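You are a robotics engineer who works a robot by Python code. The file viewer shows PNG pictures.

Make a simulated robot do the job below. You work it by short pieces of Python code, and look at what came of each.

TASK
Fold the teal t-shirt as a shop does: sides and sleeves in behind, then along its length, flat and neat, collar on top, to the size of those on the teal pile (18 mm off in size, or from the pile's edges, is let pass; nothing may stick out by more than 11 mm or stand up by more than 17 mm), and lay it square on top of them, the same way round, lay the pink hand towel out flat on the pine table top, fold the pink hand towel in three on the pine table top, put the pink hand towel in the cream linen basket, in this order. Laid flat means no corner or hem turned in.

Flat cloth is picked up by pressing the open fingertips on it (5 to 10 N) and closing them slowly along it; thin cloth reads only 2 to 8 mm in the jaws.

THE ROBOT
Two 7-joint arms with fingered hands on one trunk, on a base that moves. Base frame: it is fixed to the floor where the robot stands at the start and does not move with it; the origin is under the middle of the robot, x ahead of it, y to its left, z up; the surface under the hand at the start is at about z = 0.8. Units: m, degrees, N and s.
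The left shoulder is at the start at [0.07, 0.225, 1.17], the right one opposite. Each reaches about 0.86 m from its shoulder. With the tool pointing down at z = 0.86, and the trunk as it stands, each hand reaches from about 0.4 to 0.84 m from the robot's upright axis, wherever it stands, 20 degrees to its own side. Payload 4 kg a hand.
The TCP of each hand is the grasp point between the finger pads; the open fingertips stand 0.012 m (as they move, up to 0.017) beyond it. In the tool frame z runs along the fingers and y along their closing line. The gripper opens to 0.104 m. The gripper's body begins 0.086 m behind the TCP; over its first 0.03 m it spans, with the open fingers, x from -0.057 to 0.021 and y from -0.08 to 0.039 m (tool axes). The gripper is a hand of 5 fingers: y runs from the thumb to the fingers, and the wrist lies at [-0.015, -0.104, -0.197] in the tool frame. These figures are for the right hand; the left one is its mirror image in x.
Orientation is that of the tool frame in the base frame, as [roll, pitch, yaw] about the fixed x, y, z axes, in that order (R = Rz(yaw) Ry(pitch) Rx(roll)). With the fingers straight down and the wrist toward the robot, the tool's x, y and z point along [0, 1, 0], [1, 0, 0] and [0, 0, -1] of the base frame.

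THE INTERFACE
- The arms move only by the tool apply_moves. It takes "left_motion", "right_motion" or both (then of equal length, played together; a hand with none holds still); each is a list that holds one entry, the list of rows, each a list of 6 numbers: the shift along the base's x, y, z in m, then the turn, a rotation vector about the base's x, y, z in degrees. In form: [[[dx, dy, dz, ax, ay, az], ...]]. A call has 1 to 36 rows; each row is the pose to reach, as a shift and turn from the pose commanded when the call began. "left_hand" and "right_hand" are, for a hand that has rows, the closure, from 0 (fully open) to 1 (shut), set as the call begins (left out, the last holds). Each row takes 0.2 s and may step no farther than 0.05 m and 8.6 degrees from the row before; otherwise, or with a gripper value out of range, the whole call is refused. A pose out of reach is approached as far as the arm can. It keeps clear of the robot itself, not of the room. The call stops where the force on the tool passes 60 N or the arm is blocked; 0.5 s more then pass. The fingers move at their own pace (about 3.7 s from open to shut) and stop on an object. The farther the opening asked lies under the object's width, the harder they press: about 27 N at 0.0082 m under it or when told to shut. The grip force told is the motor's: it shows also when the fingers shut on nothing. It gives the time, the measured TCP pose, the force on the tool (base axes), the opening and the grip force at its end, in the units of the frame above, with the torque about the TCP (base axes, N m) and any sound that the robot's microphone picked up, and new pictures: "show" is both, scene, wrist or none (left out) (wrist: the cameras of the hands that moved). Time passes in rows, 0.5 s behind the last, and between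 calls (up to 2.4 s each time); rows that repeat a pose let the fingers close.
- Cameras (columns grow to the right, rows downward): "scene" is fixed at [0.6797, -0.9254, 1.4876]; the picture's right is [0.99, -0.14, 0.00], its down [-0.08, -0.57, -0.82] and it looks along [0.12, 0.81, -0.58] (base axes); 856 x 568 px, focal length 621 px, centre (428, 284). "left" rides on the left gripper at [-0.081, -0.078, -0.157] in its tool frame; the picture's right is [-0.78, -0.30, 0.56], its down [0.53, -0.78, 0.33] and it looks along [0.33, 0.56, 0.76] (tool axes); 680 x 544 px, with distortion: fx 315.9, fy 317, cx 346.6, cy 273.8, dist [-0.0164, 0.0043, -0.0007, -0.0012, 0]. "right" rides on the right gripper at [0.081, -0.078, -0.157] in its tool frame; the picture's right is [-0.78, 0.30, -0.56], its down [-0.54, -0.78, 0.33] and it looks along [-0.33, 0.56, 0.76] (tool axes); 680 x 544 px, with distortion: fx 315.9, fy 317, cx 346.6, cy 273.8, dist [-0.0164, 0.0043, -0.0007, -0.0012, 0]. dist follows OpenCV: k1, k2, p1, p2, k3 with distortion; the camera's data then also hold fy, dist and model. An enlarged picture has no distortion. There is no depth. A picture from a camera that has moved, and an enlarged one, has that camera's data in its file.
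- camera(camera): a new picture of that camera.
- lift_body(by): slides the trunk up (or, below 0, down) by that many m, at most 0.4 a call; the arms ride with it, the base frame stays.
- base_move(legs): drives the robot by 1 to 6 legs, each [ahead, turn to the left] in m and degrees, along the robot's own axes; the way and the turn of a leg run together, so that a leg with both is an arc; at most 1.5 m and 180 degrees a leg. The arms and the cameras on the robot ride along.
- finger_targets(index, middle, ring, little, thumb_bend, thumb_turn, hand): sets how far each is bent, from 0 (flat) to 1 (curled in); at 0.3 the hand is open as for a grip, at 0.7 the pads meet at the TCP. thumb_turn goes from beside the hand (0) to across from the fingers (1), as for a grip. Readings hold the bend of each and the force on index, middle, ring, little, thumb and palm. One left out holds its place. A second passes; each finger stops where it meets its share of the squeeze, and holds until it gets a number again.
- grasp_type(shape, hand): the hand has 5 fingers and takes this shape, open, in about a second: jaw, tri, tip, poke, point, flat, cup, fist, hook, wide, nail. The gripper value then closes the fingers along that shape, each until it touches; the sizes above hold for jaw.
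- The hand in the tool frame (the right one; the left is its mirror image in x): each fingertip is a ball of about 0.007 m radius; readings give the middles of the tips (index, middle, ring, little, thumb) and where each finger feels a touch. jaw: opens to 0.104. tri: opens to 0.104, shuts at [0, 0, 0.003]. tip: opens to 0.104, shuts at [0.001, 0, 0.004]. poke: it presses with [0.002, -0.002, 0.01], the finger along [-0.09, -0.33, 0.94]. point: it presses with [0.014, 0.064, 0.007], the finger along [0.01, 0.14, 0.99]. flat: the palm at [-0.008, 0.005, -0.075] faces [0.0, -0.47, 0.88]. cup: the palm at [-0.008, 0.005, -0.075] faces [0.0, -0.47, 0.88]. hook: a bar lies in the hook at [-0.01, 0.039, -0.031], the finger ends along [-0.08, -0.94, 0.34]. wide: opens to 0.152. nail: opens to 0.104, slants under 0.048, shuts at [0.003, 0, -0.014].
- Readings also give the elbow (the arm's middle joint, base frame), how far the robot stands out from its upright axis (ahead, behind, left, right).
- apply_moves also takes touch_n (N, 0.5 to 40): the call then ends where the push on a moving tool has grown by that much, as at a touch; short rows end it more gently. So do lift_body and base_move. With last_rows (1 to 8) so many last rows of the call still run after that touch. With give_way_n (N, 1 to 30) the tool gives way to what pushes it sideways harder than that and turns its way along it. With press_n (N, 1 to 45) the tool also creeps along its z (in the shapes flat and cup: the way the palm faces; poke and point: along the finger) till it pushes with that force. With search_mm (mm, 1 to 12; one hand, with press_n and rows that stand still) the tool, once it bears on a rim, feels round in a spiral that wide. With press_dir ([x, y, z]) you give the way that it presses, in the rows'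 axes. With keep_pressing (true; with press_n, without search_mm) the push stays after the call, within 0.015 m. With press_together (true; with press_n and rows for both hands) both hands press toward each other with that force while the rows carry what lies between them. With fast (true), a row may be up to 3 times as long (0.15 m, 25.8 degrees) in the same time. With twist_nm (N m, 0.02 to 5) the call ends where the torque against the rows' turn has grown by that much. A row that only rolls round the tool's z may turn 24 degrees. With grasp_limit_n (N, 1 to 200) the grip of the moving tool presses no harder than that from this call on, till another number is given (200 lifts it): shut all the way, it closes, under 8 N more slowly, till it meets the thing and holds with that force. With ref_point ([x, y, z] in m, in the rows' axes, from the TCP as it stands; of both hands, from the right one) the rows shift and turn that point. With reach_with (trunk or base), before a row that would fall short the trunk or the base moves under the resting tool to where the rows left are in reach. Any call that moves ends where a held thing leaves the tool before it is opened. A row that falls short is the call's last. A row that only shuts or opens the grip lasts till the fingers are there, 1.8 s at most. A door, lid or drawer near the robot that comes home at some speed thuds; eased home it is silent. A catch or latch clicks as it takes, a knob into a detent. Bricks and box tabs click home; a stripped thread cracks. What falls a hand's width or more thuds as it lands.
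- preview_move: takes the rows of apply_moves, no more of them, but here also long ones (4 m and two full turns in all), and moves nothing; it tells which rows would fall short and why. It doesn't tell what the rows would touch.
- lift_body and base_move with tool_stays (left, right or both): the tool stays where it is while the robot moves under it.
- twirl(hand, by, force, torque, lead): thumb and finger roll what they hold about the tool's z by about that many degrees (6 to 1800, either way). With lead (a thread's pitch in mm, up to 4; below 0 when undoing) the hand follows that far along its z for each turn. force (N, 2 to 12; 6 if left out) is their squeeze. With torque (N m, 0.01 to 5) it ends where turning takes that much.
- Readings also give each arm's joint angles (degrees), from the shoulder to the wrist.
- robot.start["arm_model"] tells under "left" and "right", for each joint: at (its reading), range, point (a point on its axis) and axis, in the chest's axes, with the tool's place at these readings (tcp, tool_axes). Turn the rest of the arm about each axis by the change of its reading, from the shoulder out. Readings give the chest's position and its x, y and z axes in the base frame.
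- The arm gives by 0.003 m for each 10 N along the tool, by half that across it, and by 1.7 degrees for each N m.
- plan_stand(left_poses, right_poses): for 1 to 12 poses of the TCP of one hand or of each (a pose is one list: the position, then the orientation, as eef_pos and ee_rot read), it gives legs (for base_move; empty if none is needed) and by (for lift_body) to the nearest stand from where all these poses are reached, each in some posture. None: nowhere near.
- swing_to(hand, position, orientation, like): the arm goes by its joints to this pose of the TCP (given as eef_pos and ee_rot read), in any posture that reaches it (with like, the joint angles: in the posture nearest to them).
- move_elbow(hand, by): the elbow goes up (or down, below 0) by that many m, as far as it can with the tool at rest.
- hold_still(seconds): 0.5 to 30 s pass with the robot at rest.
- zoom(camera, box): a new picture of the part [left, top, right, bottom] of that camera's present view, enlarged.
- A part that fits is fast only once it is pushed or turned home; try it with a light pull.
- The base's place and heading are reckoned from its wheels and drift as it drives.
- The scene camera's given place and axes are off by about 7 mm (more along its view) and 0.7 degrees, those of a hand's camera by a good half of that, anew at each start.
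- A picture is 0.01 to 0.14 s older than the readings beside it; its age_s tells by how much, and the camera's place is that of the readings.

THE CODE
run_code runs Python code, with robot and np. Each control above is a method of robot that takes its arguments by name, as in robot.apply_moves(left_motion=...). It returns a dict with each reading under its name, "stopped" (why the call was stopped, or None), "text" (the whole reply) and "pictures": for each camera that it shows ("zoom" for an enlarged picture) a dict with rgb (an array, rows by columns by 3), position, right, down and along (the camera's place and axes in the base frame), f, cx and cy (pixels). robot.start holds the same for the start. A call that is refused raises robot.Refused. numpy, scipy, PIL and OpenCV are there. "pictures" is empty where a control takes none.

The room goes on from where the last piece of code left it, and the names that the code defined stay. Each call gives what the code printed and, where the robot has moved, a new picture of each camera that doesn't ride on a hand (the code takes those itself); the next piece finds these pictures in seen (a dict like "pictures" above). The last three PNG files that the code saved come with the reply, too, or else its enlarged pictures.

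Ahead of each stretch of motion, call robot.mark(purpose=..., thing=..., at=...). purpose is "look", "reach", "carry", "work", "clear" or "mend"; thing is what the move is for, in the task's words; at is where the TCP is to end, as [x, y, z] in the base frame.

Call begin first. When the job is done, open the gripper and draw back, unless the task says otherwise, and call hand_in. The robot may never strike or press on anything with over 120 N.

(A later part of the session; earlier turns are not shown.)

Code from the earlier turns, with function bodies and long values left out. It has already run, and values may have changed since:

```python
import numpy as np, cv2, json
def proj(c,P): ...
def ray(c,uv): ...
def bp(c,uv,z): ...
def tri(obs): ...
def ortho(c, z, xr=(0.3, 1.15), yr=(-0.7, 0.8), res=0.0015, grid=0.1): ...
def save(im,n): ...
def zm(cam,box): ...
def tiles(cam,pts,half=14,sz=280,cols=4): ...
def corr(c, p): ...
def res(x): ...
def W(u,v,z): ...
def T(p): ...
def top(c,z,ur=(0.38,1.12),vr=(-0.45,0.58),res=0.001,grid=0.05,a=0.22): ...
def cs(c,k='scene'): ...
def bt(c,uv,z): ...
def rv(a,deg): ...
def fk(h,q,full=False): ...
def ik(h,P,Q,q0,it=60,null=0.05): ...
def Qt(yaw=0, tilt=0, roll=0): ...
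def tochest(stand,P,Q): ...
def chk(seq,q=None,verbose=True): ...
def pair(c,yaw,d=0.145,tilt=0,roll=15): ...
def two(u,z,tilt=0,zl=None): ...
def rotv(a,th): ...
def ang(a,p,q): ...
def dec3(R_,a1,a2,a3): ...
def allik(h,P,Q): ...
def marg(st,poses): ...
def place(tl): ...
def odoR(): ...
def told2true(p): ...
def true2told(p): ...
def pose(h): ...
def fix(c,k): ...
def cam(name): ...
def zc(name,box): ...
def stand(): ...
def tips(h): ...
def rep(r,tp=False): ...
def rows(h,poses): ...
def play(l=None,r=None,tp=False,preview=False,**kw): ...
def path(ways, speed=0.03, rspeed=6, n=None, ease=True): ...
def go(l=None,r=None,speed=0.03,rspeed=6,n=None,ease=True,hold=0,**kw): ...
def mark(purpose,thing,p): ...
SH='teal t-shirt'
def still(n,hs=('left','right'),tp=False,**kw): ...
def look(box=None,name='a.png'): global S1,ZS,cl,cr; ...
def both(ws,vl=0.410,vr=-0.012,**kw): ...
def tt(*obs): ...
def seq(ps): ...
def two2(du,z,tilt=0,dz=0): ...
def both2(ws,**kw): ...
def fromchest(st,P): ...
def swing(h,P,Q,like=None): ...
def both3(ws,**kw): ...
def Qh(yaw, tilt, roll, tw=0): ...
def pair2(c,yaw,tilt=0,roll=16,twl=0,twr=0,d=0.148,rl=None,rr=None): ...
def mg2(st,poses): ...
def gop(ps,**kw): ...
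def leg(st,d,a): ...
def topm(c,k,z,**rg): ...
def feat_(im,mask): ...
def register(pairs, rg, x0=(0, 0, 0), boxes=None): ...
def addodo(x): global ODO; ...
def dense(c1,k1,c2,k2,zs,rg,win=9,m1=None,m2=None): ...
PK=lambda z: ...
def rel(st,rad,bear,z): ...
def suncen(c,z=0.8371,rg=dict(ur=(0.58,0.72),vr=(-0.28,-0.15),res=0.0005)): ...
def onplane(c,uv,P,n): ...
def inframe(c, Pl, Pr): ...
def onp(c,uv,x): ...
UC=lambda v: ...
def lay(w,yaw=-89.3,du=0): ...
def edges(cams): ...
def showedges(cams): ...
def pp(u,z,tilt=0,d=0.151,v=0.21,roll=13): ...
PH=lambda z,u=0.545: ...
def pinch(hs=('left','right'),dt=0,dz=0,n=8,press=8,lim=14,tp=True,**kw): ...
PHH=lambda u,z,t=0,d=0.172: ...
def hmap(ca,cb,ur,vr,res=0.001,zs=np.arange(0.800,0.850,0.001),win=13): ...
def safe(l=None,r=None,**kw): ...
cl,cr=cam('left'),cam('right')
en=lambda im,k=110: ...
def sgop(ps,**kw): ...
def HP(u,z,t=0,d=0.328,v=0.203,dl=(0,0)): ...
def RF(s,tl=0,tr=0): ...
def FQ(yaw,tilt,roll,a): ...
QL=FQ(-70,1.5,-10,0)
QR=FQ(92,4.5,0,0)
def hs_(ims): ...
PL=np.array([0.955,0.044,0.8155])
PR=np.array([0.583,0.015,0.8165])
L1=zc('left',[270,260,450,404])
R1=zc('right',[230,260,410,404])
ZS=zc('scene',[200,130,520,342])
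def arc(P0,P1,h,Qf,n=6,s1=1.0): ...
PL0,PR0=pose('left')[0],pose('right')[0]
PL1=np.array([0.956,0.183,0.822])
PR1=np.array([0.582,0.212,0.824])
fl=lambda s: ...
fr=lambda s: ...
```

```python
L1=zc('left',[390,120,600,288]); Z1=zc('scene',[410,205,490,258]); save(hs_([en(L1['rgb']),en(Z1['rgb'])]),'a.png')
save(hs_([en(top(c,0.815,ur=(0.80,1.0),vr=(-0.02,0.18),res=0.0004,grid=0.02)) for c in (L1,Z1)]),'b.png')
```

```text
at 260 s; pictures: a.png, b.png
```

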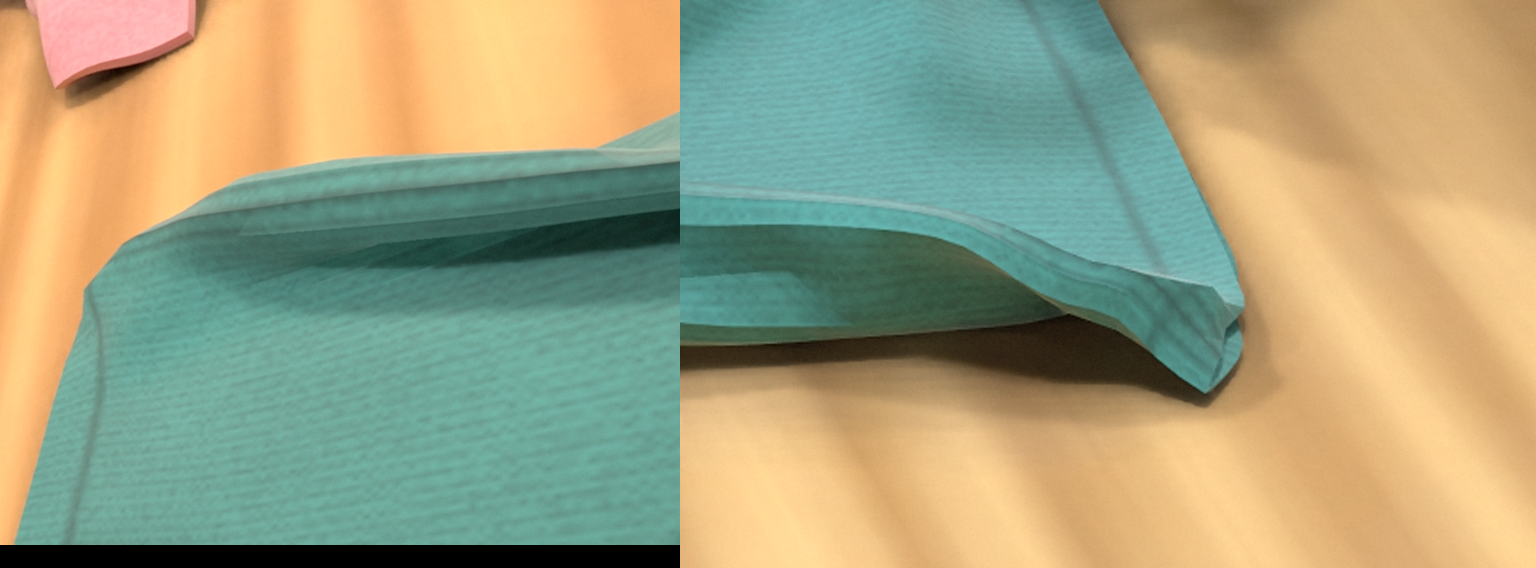

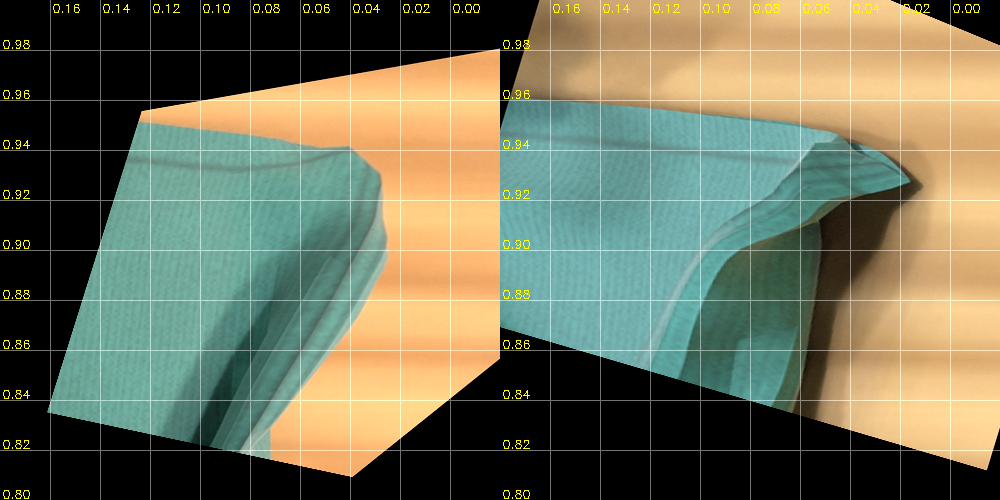

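```python
QL=FQ(-80,0.5,-10,0); PL=np.array([0.926,0.048,0.8145])
mark('mend',SH,PL)
r=safe([(np.array([0.945,0.12,0.87]),FQ(-74,1,-10,-12)),(PL+[0,0.004,0.055],QL)],None,speed=0.025,left_hand=0.5)
r=rep(robot.grasp_type(shape='tip',hand='left'))
r=safe([(PL+[0,0.002,0.05],QL)],None,n=5,left_hand=0.62,tp=True)
L1=zc('left',[270,240,480,408]); Z1=zc('scene',[410,185,510,251]); save(hs_([en(L1['rgb']),en(Z1['rgb'])]),'a.png')
save(hs_([en(top(c,0.815,ur=(0.80,1.0),vr=(-0.02,0.18),res=0.0004,grid=0.02)) for c in (L1,Z1)]),'b.png')
```

```text
t 262.2 stopped None stand [  0.197   0.204 -25.47    1.202]
  l [0.9258 0.0524 0.8701] y [ 0.17 -0.99  0.01] z [ 0.18  0.03 -0.98] F [1.4, -1.8, 1.2] w 0.0518 g 0.1 ff [0.0, 0.1, 0.1, 0.0, 0.0, 0.0] q [ 68  26 -68  53  82 -50 -41]
  r [0.5818 0.1943 0.851 ] y [-0.03  0.96 -0.29] z [-0.01 -0.29 -0.96] F [1.3, -1.1, -0.2] w 0.0 g 13.9 ff [0.0, 0.0, 0.0, 0.0, 0.0, 0.1] q [ 64  -4 -86  87  74 -76 -29]
  > left joints allow a turn about the tool's z of: [20.0, -110.0]
t 263.1 stopped None stand [  0.197   0.204 -25.47    1.202]
  l [0.9259 0.0517 0.8693] y [ 0.17 -0.99  0.01] z [ 0.18  0.02 -0.98] F [1.7, -1.3, 2.1] w 0.0983 g 0.0 ff [0.0, 0.0, 0.0, 0.0, 0.1, 0.1] q [ 67  26 -68  53  82 -50 -41]
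  r [0.5818 0.1941 0.8509] y [-0.03  0.96 -0.29] z [-0.01 -0.29 -0.96] F [1.4, -1.1, -0.3] w 0.0 g 13.7 ff [0.1, 0.0, 0.0, 0.0, 0.0, 0.0] q [ 64  -4 -86  87  74 -76 -29]
t 265.4 stopped None stand [  0.197   0.204 -25.47    1.202]
  l [0.9263 0.0494 0.8648] y [ 0.18 -0.98  0.01] z [ 0.17  0.02 -0.98] F [1.8, 0.4, 2.4] w 0.0364 g 0.0 ff [0.1, 0.0, 0.0, 0.1, 0.0, 0.0] q [ 67  26 -68  52  82 -50 -41]
    tips [[0.9315, 0.0231, 0.8607], [0.9261, 0.0533, 0.9123], [0.9396, 0.0596, 0.9232], [0.9502, 0.0623, 0.932], [0.9217, 0.0773, 0.8614]]
  r [0.5818 0.1941 0.8509] y [-0.03  0.96 -0.29] z [-0.01 -0.29 -0.96] F [1.4, -1.2, -0.3] w 0.0 g 13.8 ff [0.0, 0.0, 0.0, 0.0, 0.0, 0.0] q [ 64  -4 -86  87  74 -76 -29]
    tips [[0.5768, 0.1961, 0.846], [0.5927, 0.197, 0.8451], [0.6096, 0.1946, 0.8496], [0.625, 0.1999, 0.8611], [0.5838, 0.1827, 0.8495]]
  > left joints allow a turn about the tool's z of: [20.0, -110.0]
at 265 s; pictures: scene, a.png, b.png
```

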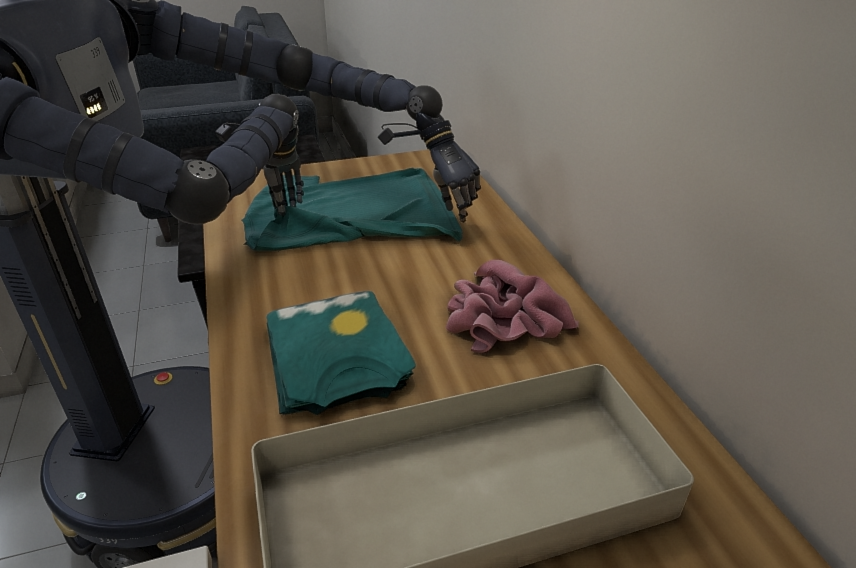

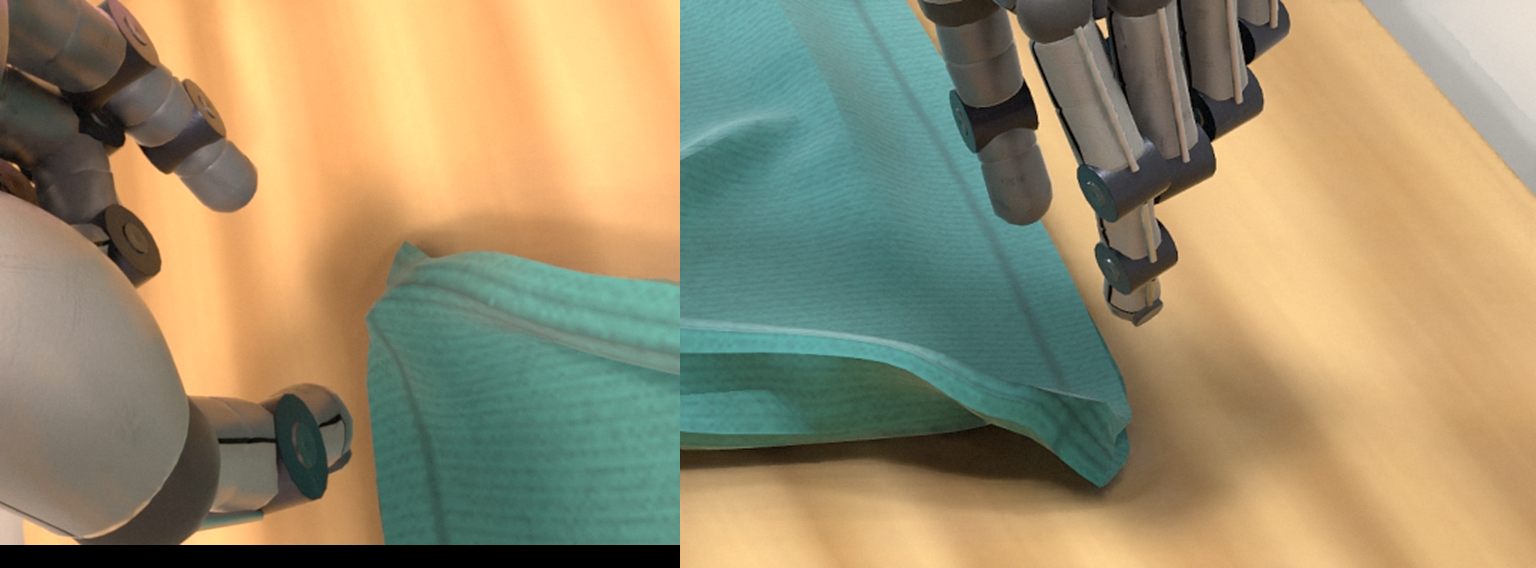

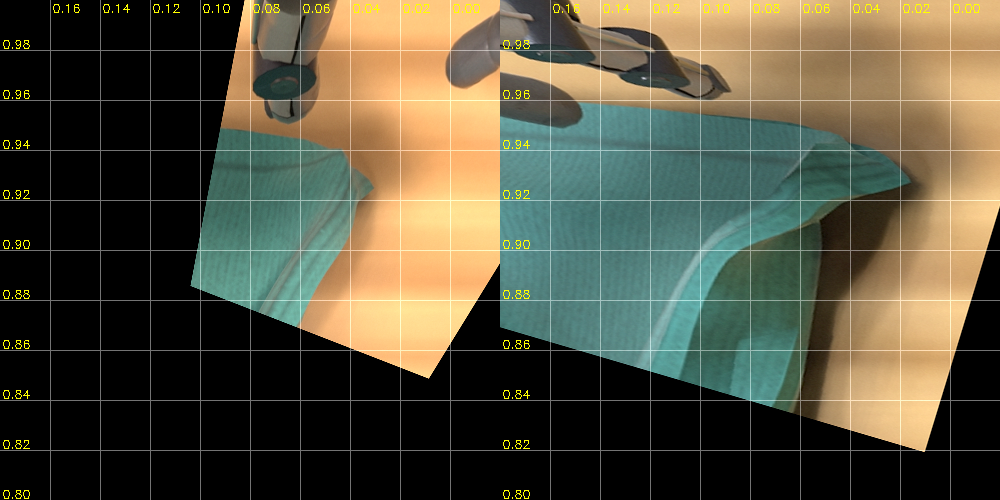

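```python
PL=np.array([0.921,0.046,0.8145])
r=safe([(PL+[0.001,0,0.025],QL),(PL,QL)],None,speed=0.014)
r=pinch(hs=('left',),n=8,press=0,lim=20)
L0=zc('left',[270,260,450,404])
mark('work',SH,[0.955,0.175,0.84])
r=safe([(PL+[0.006,0.008,0.025],QL),(np.array([0.94,0.085,0.862]),FQ(-76,0.5,-10,-8))],None,speed=0.016)
L1=zc('left',[270,260,450,404]); save(hs_([en(L0['rgb']),en(L1['rgb'])]),'a.png')
```

```text
t 267.1 stopped None stand [  0.197   0.204 -25.47    1.202]
  l [0.9209 0.0466 0.8141] y [ 0.18 -0.98  0.01] z [ 0.17  0.02 -0.98] F [0.6, 0.9, 1.3] w 0.0364 g 0.0 ff [0.1, 0.0, 0.0, 0.0, 0.0, 0.1] q [ 63  23 -67  46  82 -46 -46]
  r [0.5817 0.1941 0.851 ] y [-0.03  0.96 -0.29] z [-0.01 -0.29 -0.96] F [1.3, -1.0, -0.2] w 0.0 g 13.6 ff [0.0, 0.1, 0.0, 0.1, 0.0, 0.1] q [ 64  -4 -86  87  74 -76 -29]
  > left joints allow a turn about the tool's z of: [20.0, -100.0]
t 270.4 stopped None stand [  0.197   0.204 -25.47    1.202]
  l [0.9208 0.0467 0.8146] y [ 0.18 -0.98  0.01] z [ 0.17  0.02 -0.98] F [0.1, 0.7, 2.0] w 0.0 g 19.8 ff [0.0, 0.1, 0.0, 0.0, 0.0, 0.0] q [ 63  23 -67  46  82 -46 -46]
    tips [[0.9217, 0.0394, 0.8093], [0.9193, 0.049, 0.8734], [0.9329, 0.0534, 0.8836], [0.9437, 0.0562, 0.8914], [0.9198, 0.0537, 0.8103]]
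  r [0.5817 0.1941 0.851 ] y [-0.03  0.96 -0.29] z [-0.01 -0.29 -0.96] F [1.7, -1.0, -0.1] w 0.0 g 13.9 ff [0.0, 0.0, 0.0, 0.0, 0.0, 0.0] q [ 64  -4 -86  87  74 -76 -29]
    tips [[0.5767, 0.1961, 0.8461], [0.5926, 0.197, 0.8452], [0.6095, 0.1946, 0.8497], [0.6249, 0.2, 0.8612], [0.5837, 0.1827, 0.8496]]
  > left joints allow a turn about the tool's z of: [20.0, -100.0]
t 272.3 stopped None stand [  0.197   0.204 -25.47    1.203]
  l [0.9399 0.0849 0.8615] y [ 0.24 -0.96  0.14] z [ 0.17 -0.1  -0.98] F [-0.1, -0.6, 1.1] w 0.0 g 20.2 ff [0.1, 0.1, 0.0, 0.1, 0.0, 0.0] q [ 62  32 -63  55  88 -45 -45]
  r [0.5818 0.194  0.8508] y [-0.03  0.96 -0.29] z [-0.01 -0.29 -0.96] F [1.7, -1.2, -0.2] w 0.0 g 13.5 ff [0.0, 0.1, 0.0, 0.0, 0.1, 0.0] q [ 64  -4 -87  87  74 -76 -29]
  > left joints allow a turn about the tool's z of: [30.0, -130.0]
at 272 s; pictures: scene, a.png
```

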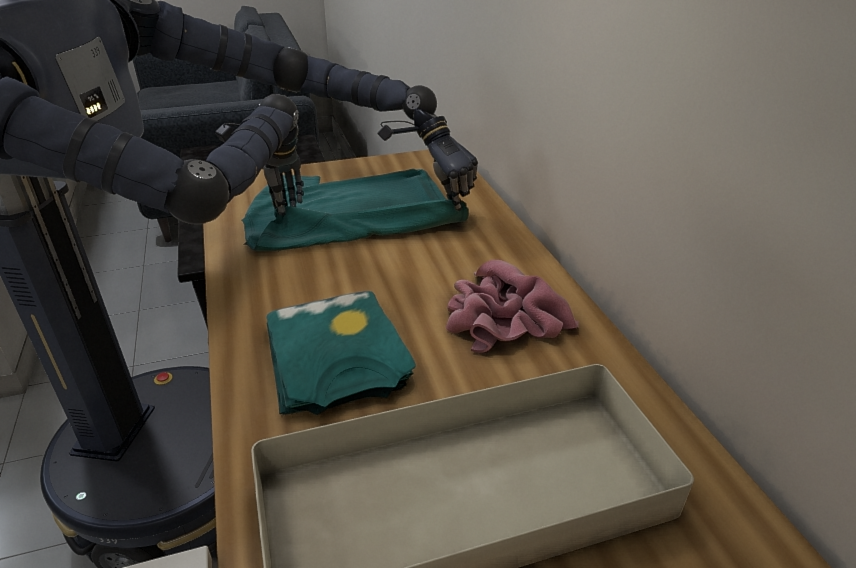

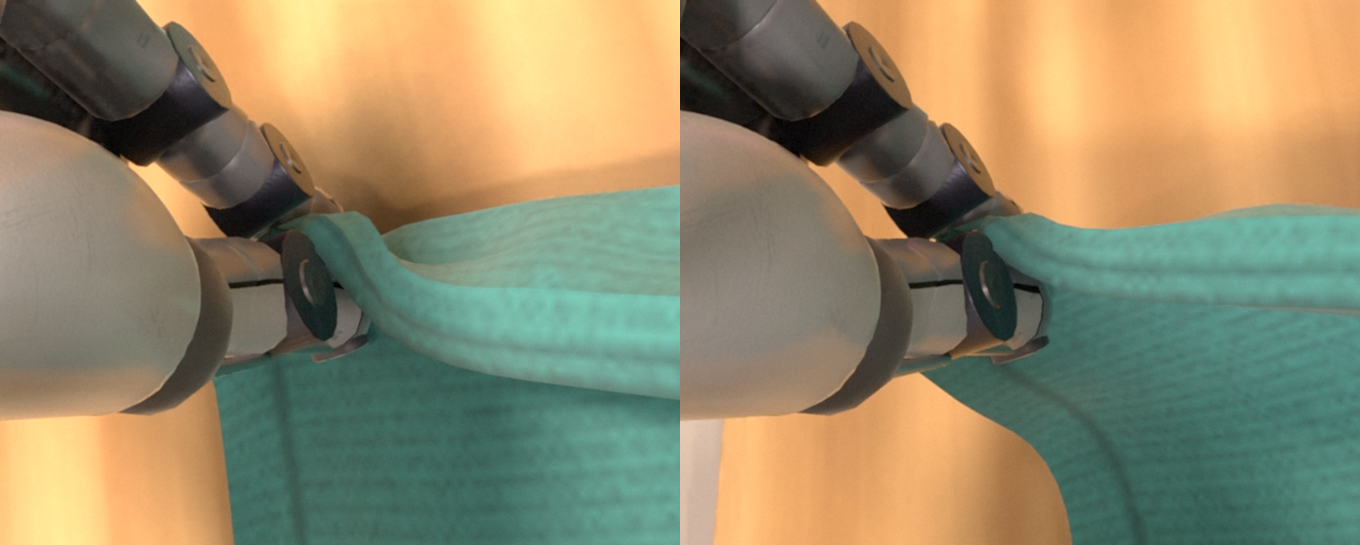

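```python
fl=lambda s: FQ(-72,0.5,-10,-25*s)
r=safe([(np.array([0.951,0.13,0.862]),fl(0.65)),(np.array([0.954,0.172,0.836]),fl(1))],[(np.array([0.581,0.20,0.845]),fr(0.92)),(np.array([0.580,0.208,0.835]),fr(1))],speed=0.016)
look(box=[220,130,500,316])
save(hs_([top(c,0.808,ur=(0.42,1.05),vr=(0.0,0.45),res=0.001) for c in (cl,cr,ZS)]),'c.png')
```

```text
t 274.8 stopped None stand [  0.197   0.204 -25.47    1.203]
  l [0.954  0.1717 0.8361] y [ 0.31 -0.86  0.41] z [ 0.17 -0.37 -0.91] F [1.3, 0.1, 0.1] w 0.0 g 19.8 ff [0.1, 0.0, 0.1, 0.0, 0.0, 0.0] q [ 46  39 -42  52 111 -44 -72]
  r [0.5799 0.2085 0.8348] y [-0.04  0.94 -0.35] z [-0.01 -0.35 -0.94] F [0.8, -0.9, -0.3] w 0.0 g 13.6 ff [0.1, 0.1, 0.0, 0.1, 0.1, 0.0] q [ 64  -8 -89  83  72 -77 -27]
  > left joints allow a turn about the tool's z of: [30.0, -20.0]
  > right joints allow a turn about the tool's z of: [90.0, -30.0]
at 275 s; pictures: scene, a.png, b.png, c.png
```

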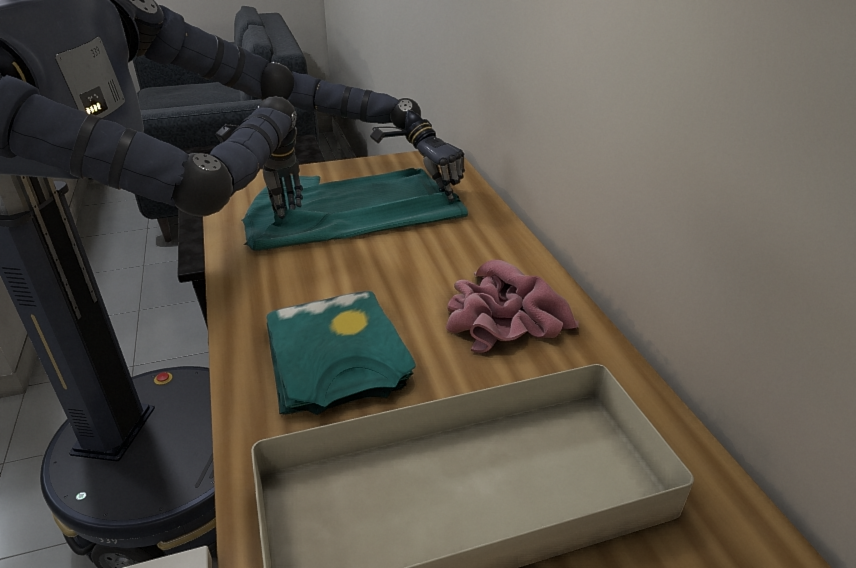

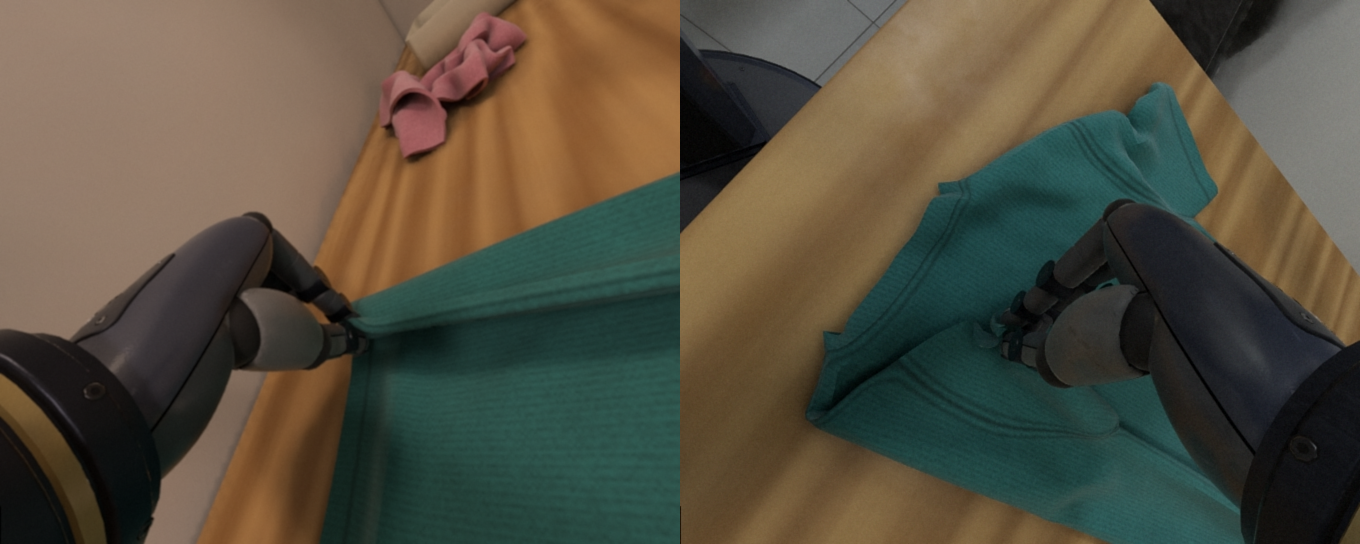

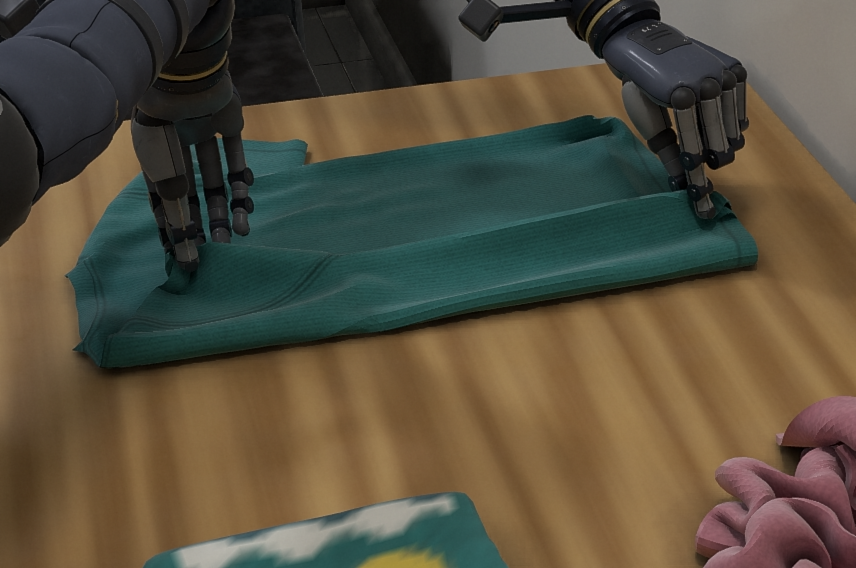

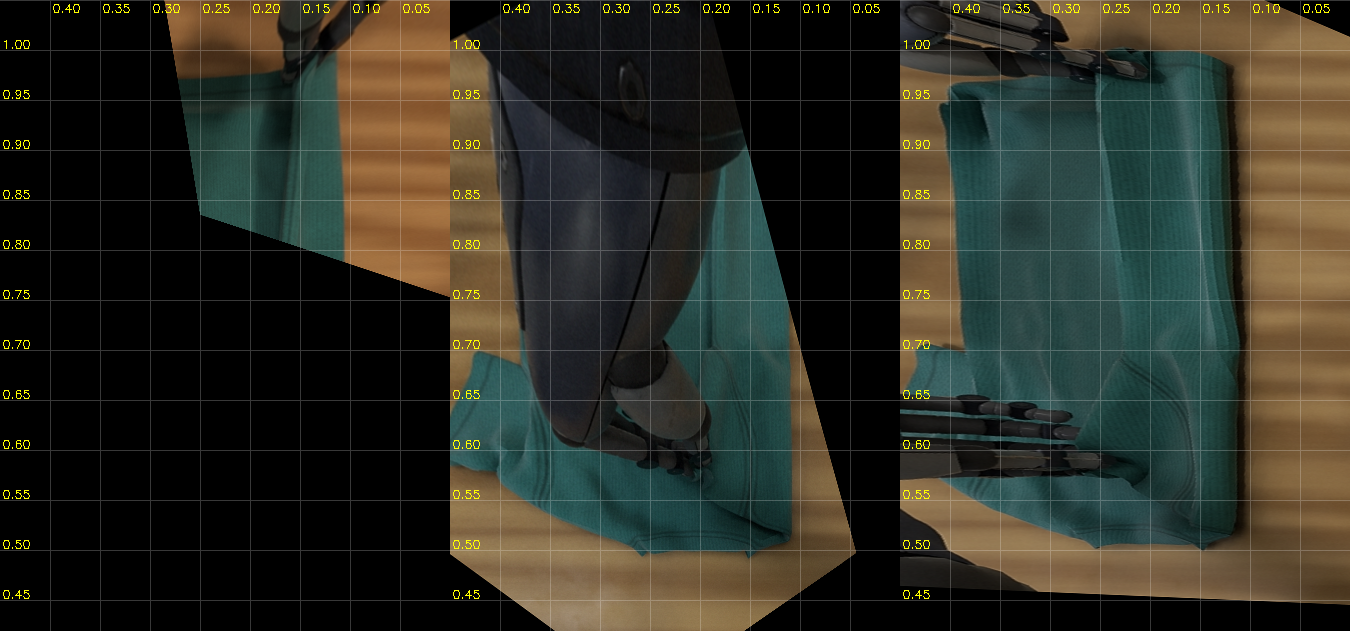

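```python
PL2=np.array([0.952,0.172,0.825]); PR2=np.array([0.580,0.213,0.827])
r=safe([(PL2,fl(1))],[(PR2,fr(1))],n=3,ease=False)
mark('clear',SH,[0.92,0.21,0.93])
r=safe([(PL2+[0,0.004,0.006],fl(1))],[(PR2+[0,0.004,0.006],fr(1))],n=5,ease=False,left_hand=0.64,right_hand=0.64)
r=safe([(PL2+[0,0.012,0.04],fl(0.9)),(np.array([0.90,0.20,0.95]),FQ(-60,0,-5,-8))],[(PR2+[0,0.008,0.04],fr(0.9)),(np.array([0.60,0.14,0.95]),FQ(75,0,0,-5))],speed=0.025)
look(box=[220,130,500,316])
save(hs_([top(c,0.808,ur=(0.42,1.05),vr=(0.0,0.50),res=0.0011) for c in (cl,cr,ZS)]),'c.png')
```

```text
t 276.0 stopped None stand [  0.197   0.204 -25.47    1.203]
  l [0.9524 0.1719 0.825 ] y [ 0.31 -0.86  0.41] z [ 0.17 -0.37 -0.91] F [1.6, 0.6, 0.2] w 0.0 g 20.0 ff [0.0, 0.0, 0.0, 0.1, 0.0, 0.0] q [ 45  38 -42  51 111 -44 -74]
  r [0.58   0.2129 0.8274] y [-0.03  0.93 -0.36] z [-0.   -0.36 -0.93] F [1.9, -1.4, -0.5] w 0.0 g 13.8 ff [0.0, 0.0, 0.0, 0.0, 0.0, 0.0] q [ 63  -9 -90  82  71 -76 -27]
  > left joints allow a turn about the tool's z of: [30.0, -20.0]
  > right joints allow a turn about the tool's z of: [90.0, -30.0]
t 277.6 stopped None stand [  0.197   0.204 -25.47    1.203]
  l [0.9519 0.1765 0.8312] y [ 0.31 -0.86  0.41] z [ 0.17 -0.37 -0.91] F [2.2, -0.7, -0.4] w 0.0395 g 0.0 ff [0.1, 0.0, 0.1, 0.0, 0.0, 0.0] q [ 45  39 -42  53 111 -44 -73]
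  r [0.5803 0.217  0.8331] y [-0.04  0.94 -0.35] z [-0.   -0.35 -0.94] F [0.5, -0.4, -1.0] w 0.037 g 0.1 ff [0.1, 0.0, 0.0, 0.0, 0.0, 0.0] q [ 63  -9 -90  82  71 -77 -27]
  > left joints allow a turn about the tool's z of: [30.0, -20.0]
  > right joints allow a turn about the tool's z of: [90.0, -30.0]
t 280.4 stopped None stand [  0.197   0.204 -25.47    1.203]
  l [0.8992 0.1992 0.9503] y [ 0.5  -0.86  0.12] z [ 0.08 -0.09 -0.99] F [0.9, 0.6, -0.5] w 0.0395 g 0.1 ff [0.0, 0.0, 0.0, 0.1, 0.1, 0.0] q [ 61  57 -60  86  82 -50 -12]
  r [0.6    0.1403 0.9496] y [ 0.26  0.96 -0.09] z [-0.   -0.09 -1.  ] F [0.3, 1.1, 0.9] w 0.037 g 0.0 ff [0.0, 0.0, 0.0, 0.0, 0.0, 0.0] q [ 73  12 -80 102  81 -68 -14]
  > left joints allow a turn about the tool's z of: [90.0, -190.0]
  > right joints allow a turn about the tool's z of: [150.0, -120.0]
at 280 s; pictures: scene, a.png, b.png, c.png
```

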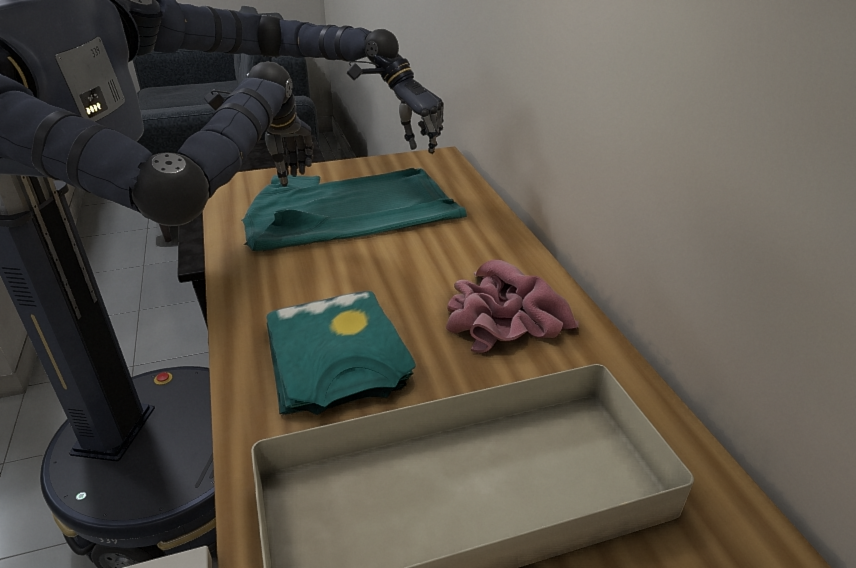

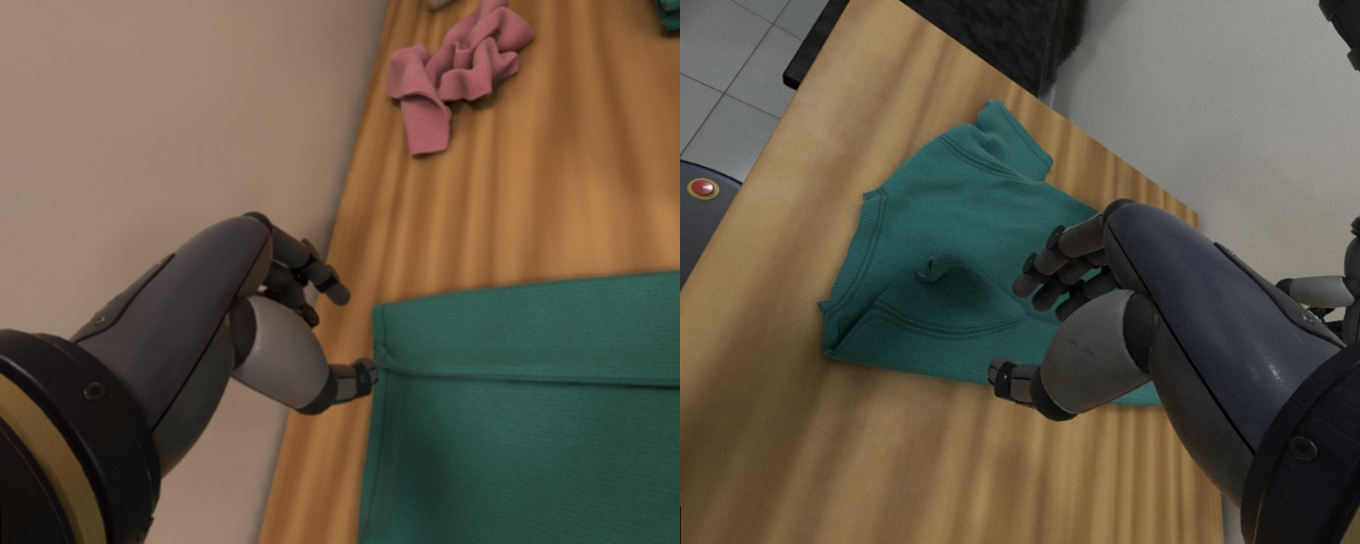

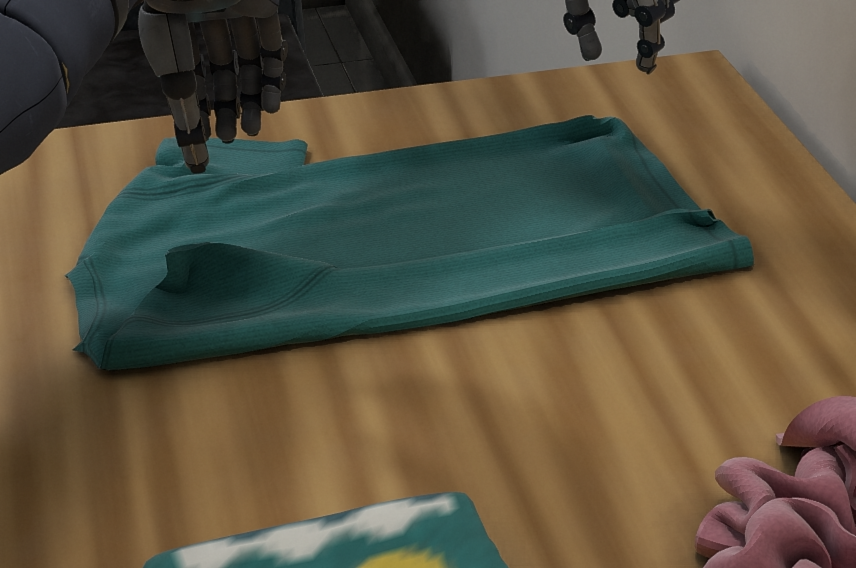

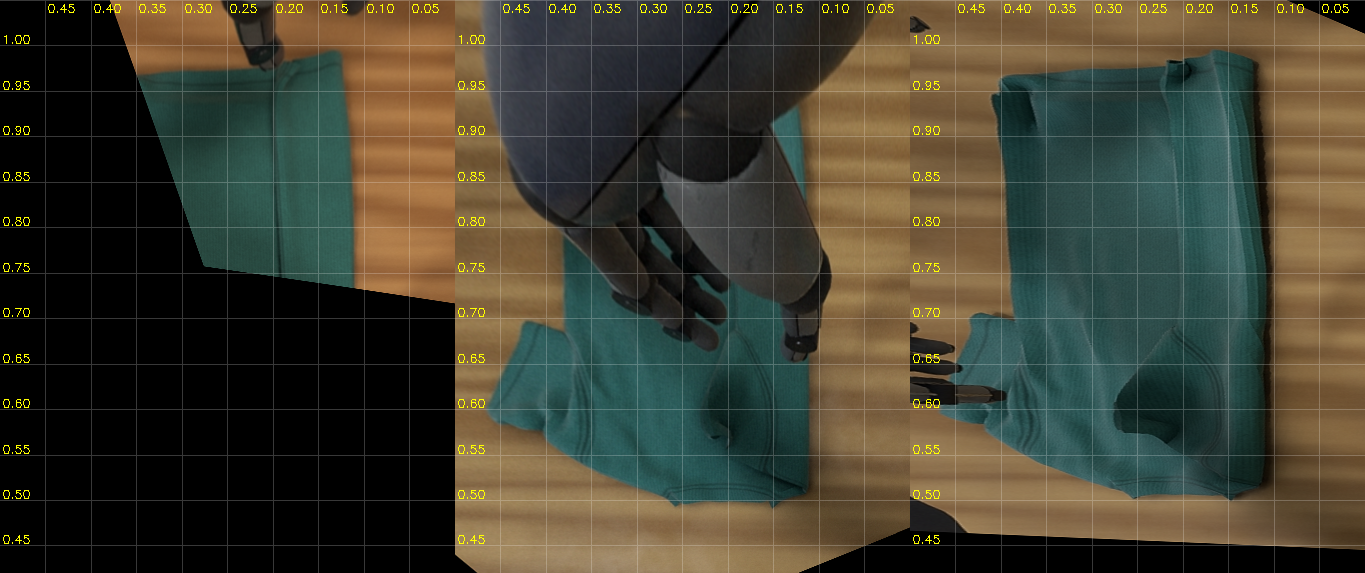

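```python
R1=zc('right',[190,220,350,348]); Z1=zc('scene',[255,190,345,250]); save(hs_([en(R1['rgb'],80),en(Z1['rgb'],90)]),'a.png')
R3=zc('right',[240,80,390,200]); Z3=zc('scene',[255,160,345,220]); save(hs_([en(R3['rgb'],80),en(Z3['rgb'],90)]),'b.png')
L1=zc('left',[350,280,480,384]); Z2=zc('scene',[395,155,485,225]); save(hs_([en(L1['rgb'],90),en(Z2['rgb'],90)]),'c.png')
```

```text
at 280 s; pictures: a.png, b.png, c.png
```

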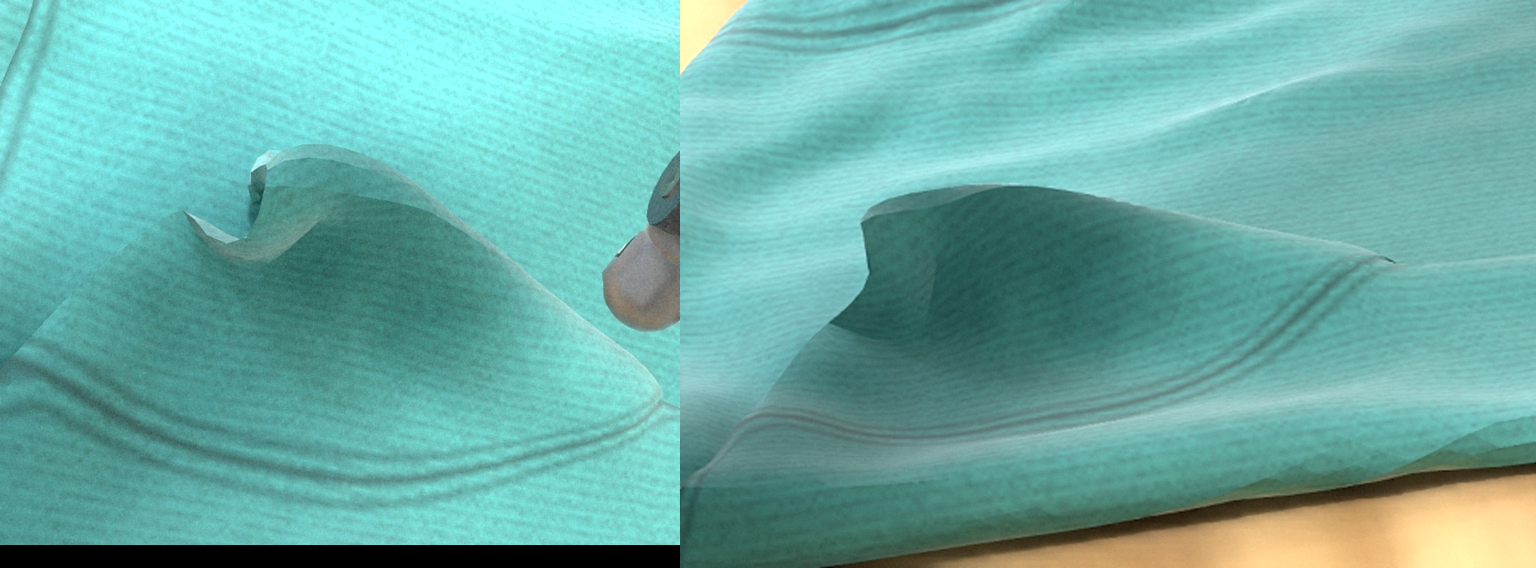

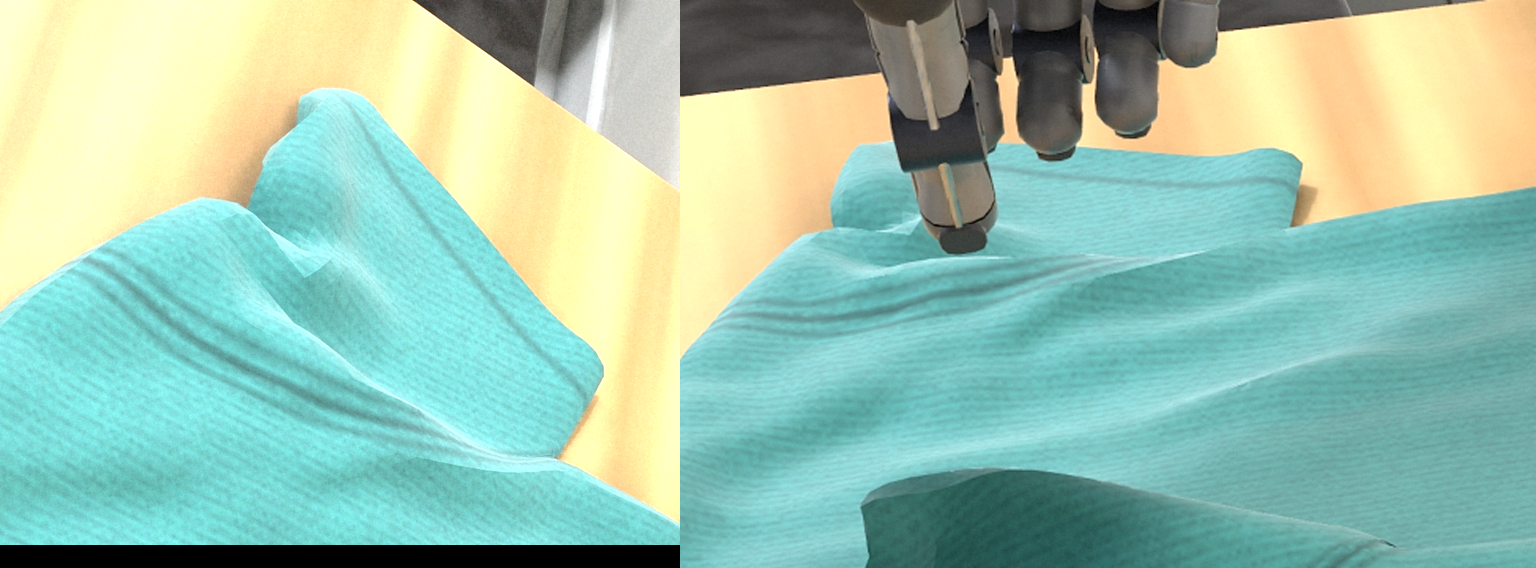

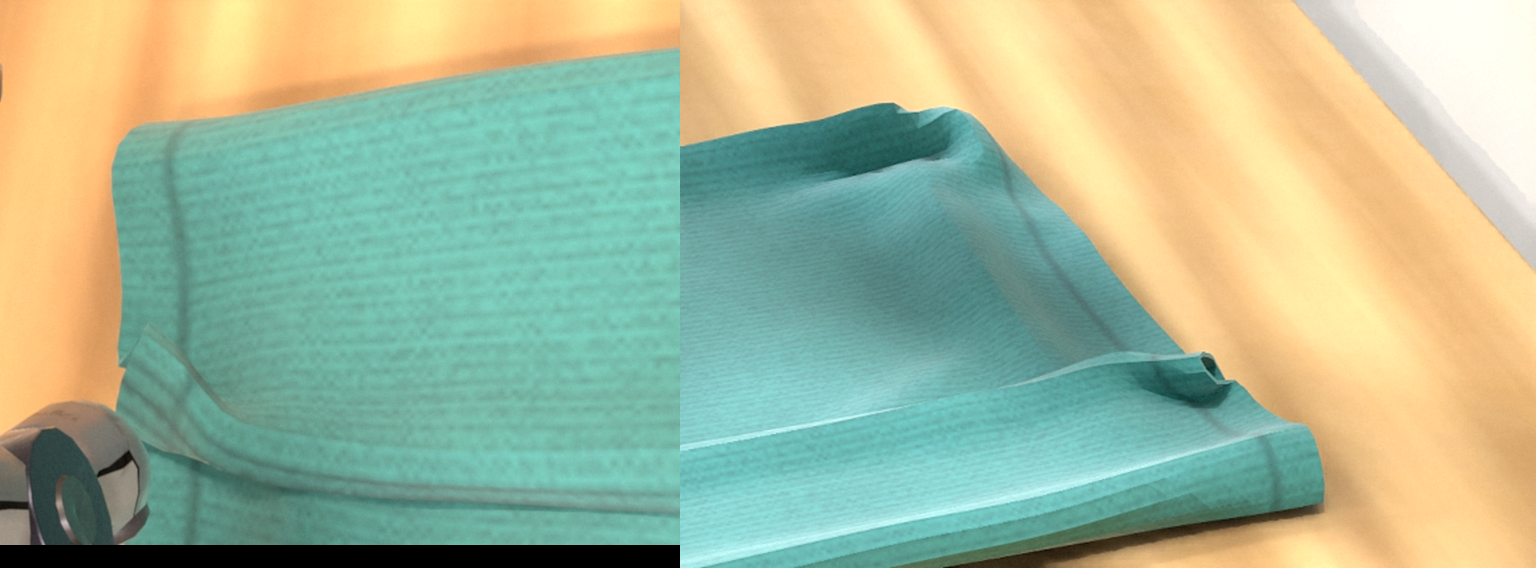

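```python
tt((R1,(185,211)),(Z1,(830-680,321))); tt((R1,(262,160)),(Z1,(861-680,218))); tt((R1,(661,398)),(Z1,(1392-680,262))); tt((R1,(380,165)),(Z1,(1030-680,186)))
print('left sleeve'); tt((R3,(603,368)),(Z3,(1300-680,162))); tt((R3,(556,457)),(Z3,(1290-680,229))); tt((R3,(310,92)),(Z3,(858-680,147))); tt((R3,(210,199)),(Z3,(812-680,233)))
```

```text
[0.5583 0.2001 0.8171] [[17.3, 3.2], [-15.4, 5.5]]
[0.5681 0.21   0.8363] [[22.0, 3.7], [-18.9, 7.9]]
[0.687  0.1924 0.8147] [[11.9, -0.7], [-9.8, 9.4]]
[0.6021 0.2233 0.8288] [[45.9, 5.4], [-40.8, 21.8]]
left sleeve
[0.7057 0.4318 0.8014] [[8.9, -2.1], [-6.3, 9.0]]
[0.6947 0.3898 0.8015] [[14.8, -2.4], [-11.3, 13.8]]
[0.591  0.4555 0.8101] [[17.7, 2.2], [-16.2, 10.6]]
[0.572  0.3931 0.8169] [[24.5, 5.9], [-22.9, 11.1]]
at 280 s; pictures: none, as the robot has not moved
```

```python
Q1=FQ(90,-10,0,0)
mark('work',SH,[0.58,0.203,0.824])
r=safe(None,[(np.array([0.582,0.152,0.88]),Q1),(np.array([0.579,0.160,0.842]),Q1),(np.array([0.579,0.185,0.837]),Q1),(np.array([0.579,0.203,0.833]),Q1),(np.array([0.579,0.205,0.822]),Q1)],speed=0.016,tp=True)
r=still(4,hs=('right',),press_n=6,tp=True)
R0=zc('right',[200,220,400,380])
P=pose('right')[0]
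r=safe(None,[(P+[0,0,0.03],Q1),(np.array([0.62,0.15,0.94]),FQ(75,0,0,0))],speed=0.025)
R1=zc('right',[190,220,350,348]); Z1=zc('scene',[235,175,365,261]); save(hs_([en(R1['rgb'],80),en(Z1['rgb'],90)]),'a.png'); save(en(R0['rgb'],80),'b.png')
```

```text
t 283.5 stopped None stand [  0.197   0.204 -25.47    1.203]
  l [0.8992 0.1993 0.9506] y [ 0.5  -0.86  0.12] z [ 0.08 -0.09 -0.99] F [0.7, 0.7, -0.6] w 0.0395 g 0.1 ff [0.0, 0.1, 0.1, 0.0, 0.0, 0.0] q [ 62  57 -60  86  82 -50 -12]
    tips [[0.912, 0.1764, 0.9503], [0.9015, 0.2101, 0.9973], [0.9129, 0.2227, 1.0049], [0.9214, 0.2305, 1.0116], [0.8855, 0.2222, 0.9442]]
  r [0.5789 0.2055 0.8227] y [ 0.01  0.99 -0.17] z [ 0.   -0.17 -0.99] F [-0.1, -1.0, 2.3] w 0.037 g 0.1 ff [0.0, 0.0, 0.0, 0.1, 0.0, 0.0] q [ 63  -1 -91  88  76 -64 -29]
    tips [[0.5723, 0.2299, 0.8138], [0.5906, 0.2296, 0.8149], [0.606, 0.2311, 0.8172], [0.6216, 0.235, 0.8294], [0.5791, 0.1784, 0.824]]
  > right joints allow a turn about the tool's z of: [110.0, -50.0]
t 284.8 stopped None stand [  0.197   0.204 -25.47    1.203]
  l [0.8989 0.1993 0.9507] y [ 0.5  -0.86  0.12] z [ 0.08 -0.09 -0.99] F [0.7, 0.8, -0.5] w 0.0395 g 0.0 ff [0.1, 0.0, 0.0, 0.1, 0.1, 0.0] q [ 62  57 -60  86  82 -50 -12]
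    tips [[0.9117, 0.1764, 0.9504], [0.9012, 0.2101, 0.9974], [0.9126, 0.2227, 1.005], [0.9211, 0.2304, 1.0117], [0.8852, 0.2221, 0.9443]]
  r [0.5786 0.2049 0.8214] y [ 0.01  0.99 -0.16] z [ 0.   -0.16 -0.99] F [-0.4, -0.9, 6.0] w 0.0364 g 0.1 ff [0.1, 0.0, 0.0, 0.1, 0.0, 0.0] q [ 63   0 -91  88  76 -63 -29]
    tips [[0.572, 0.2294, 0.8126], [0.5907, 0.2284, 0.8145], [0.6068, 0.2314, 0.818], [0.6213, 0.2344, 0.8282], [0.5788, 0.1779, 0.8226]]
  > right joints allow a turn about the tool's z of: [110.0, -50.0]
t 286.9 stopped None stand [  0.197   0.204 -25.47    1.203]
  l [0.8995 0.1991 0.9505] y [ 0.5  -0.86  0.12] z [ 0.08 -0.09 -0.99] F [0.3, -0.4, -0.5] w 0.0395 g 0.1 ff [0.0, 0.0, 0.0, 0.0, 0.0, 0.0] q [ 61  57 -60  86  82 -50 -12]
  r [0.6205 0.149  0.9371] y [ 0.26  0.97 -0.01] z [-0.01 -0.01 -1.  ] F [0.1, -0.2, -0.5] w 0.0384 g 0.1 ff [0.0, 0.1, 0.0, 0.0, 0.0, 0.0] q [ 69  11 -78  96  83 -65 -20]
  > right joints allow a turn about the tool's z of: [160.0, -100.0]
at 287 s; pictures: scene, a.png, b.png
```

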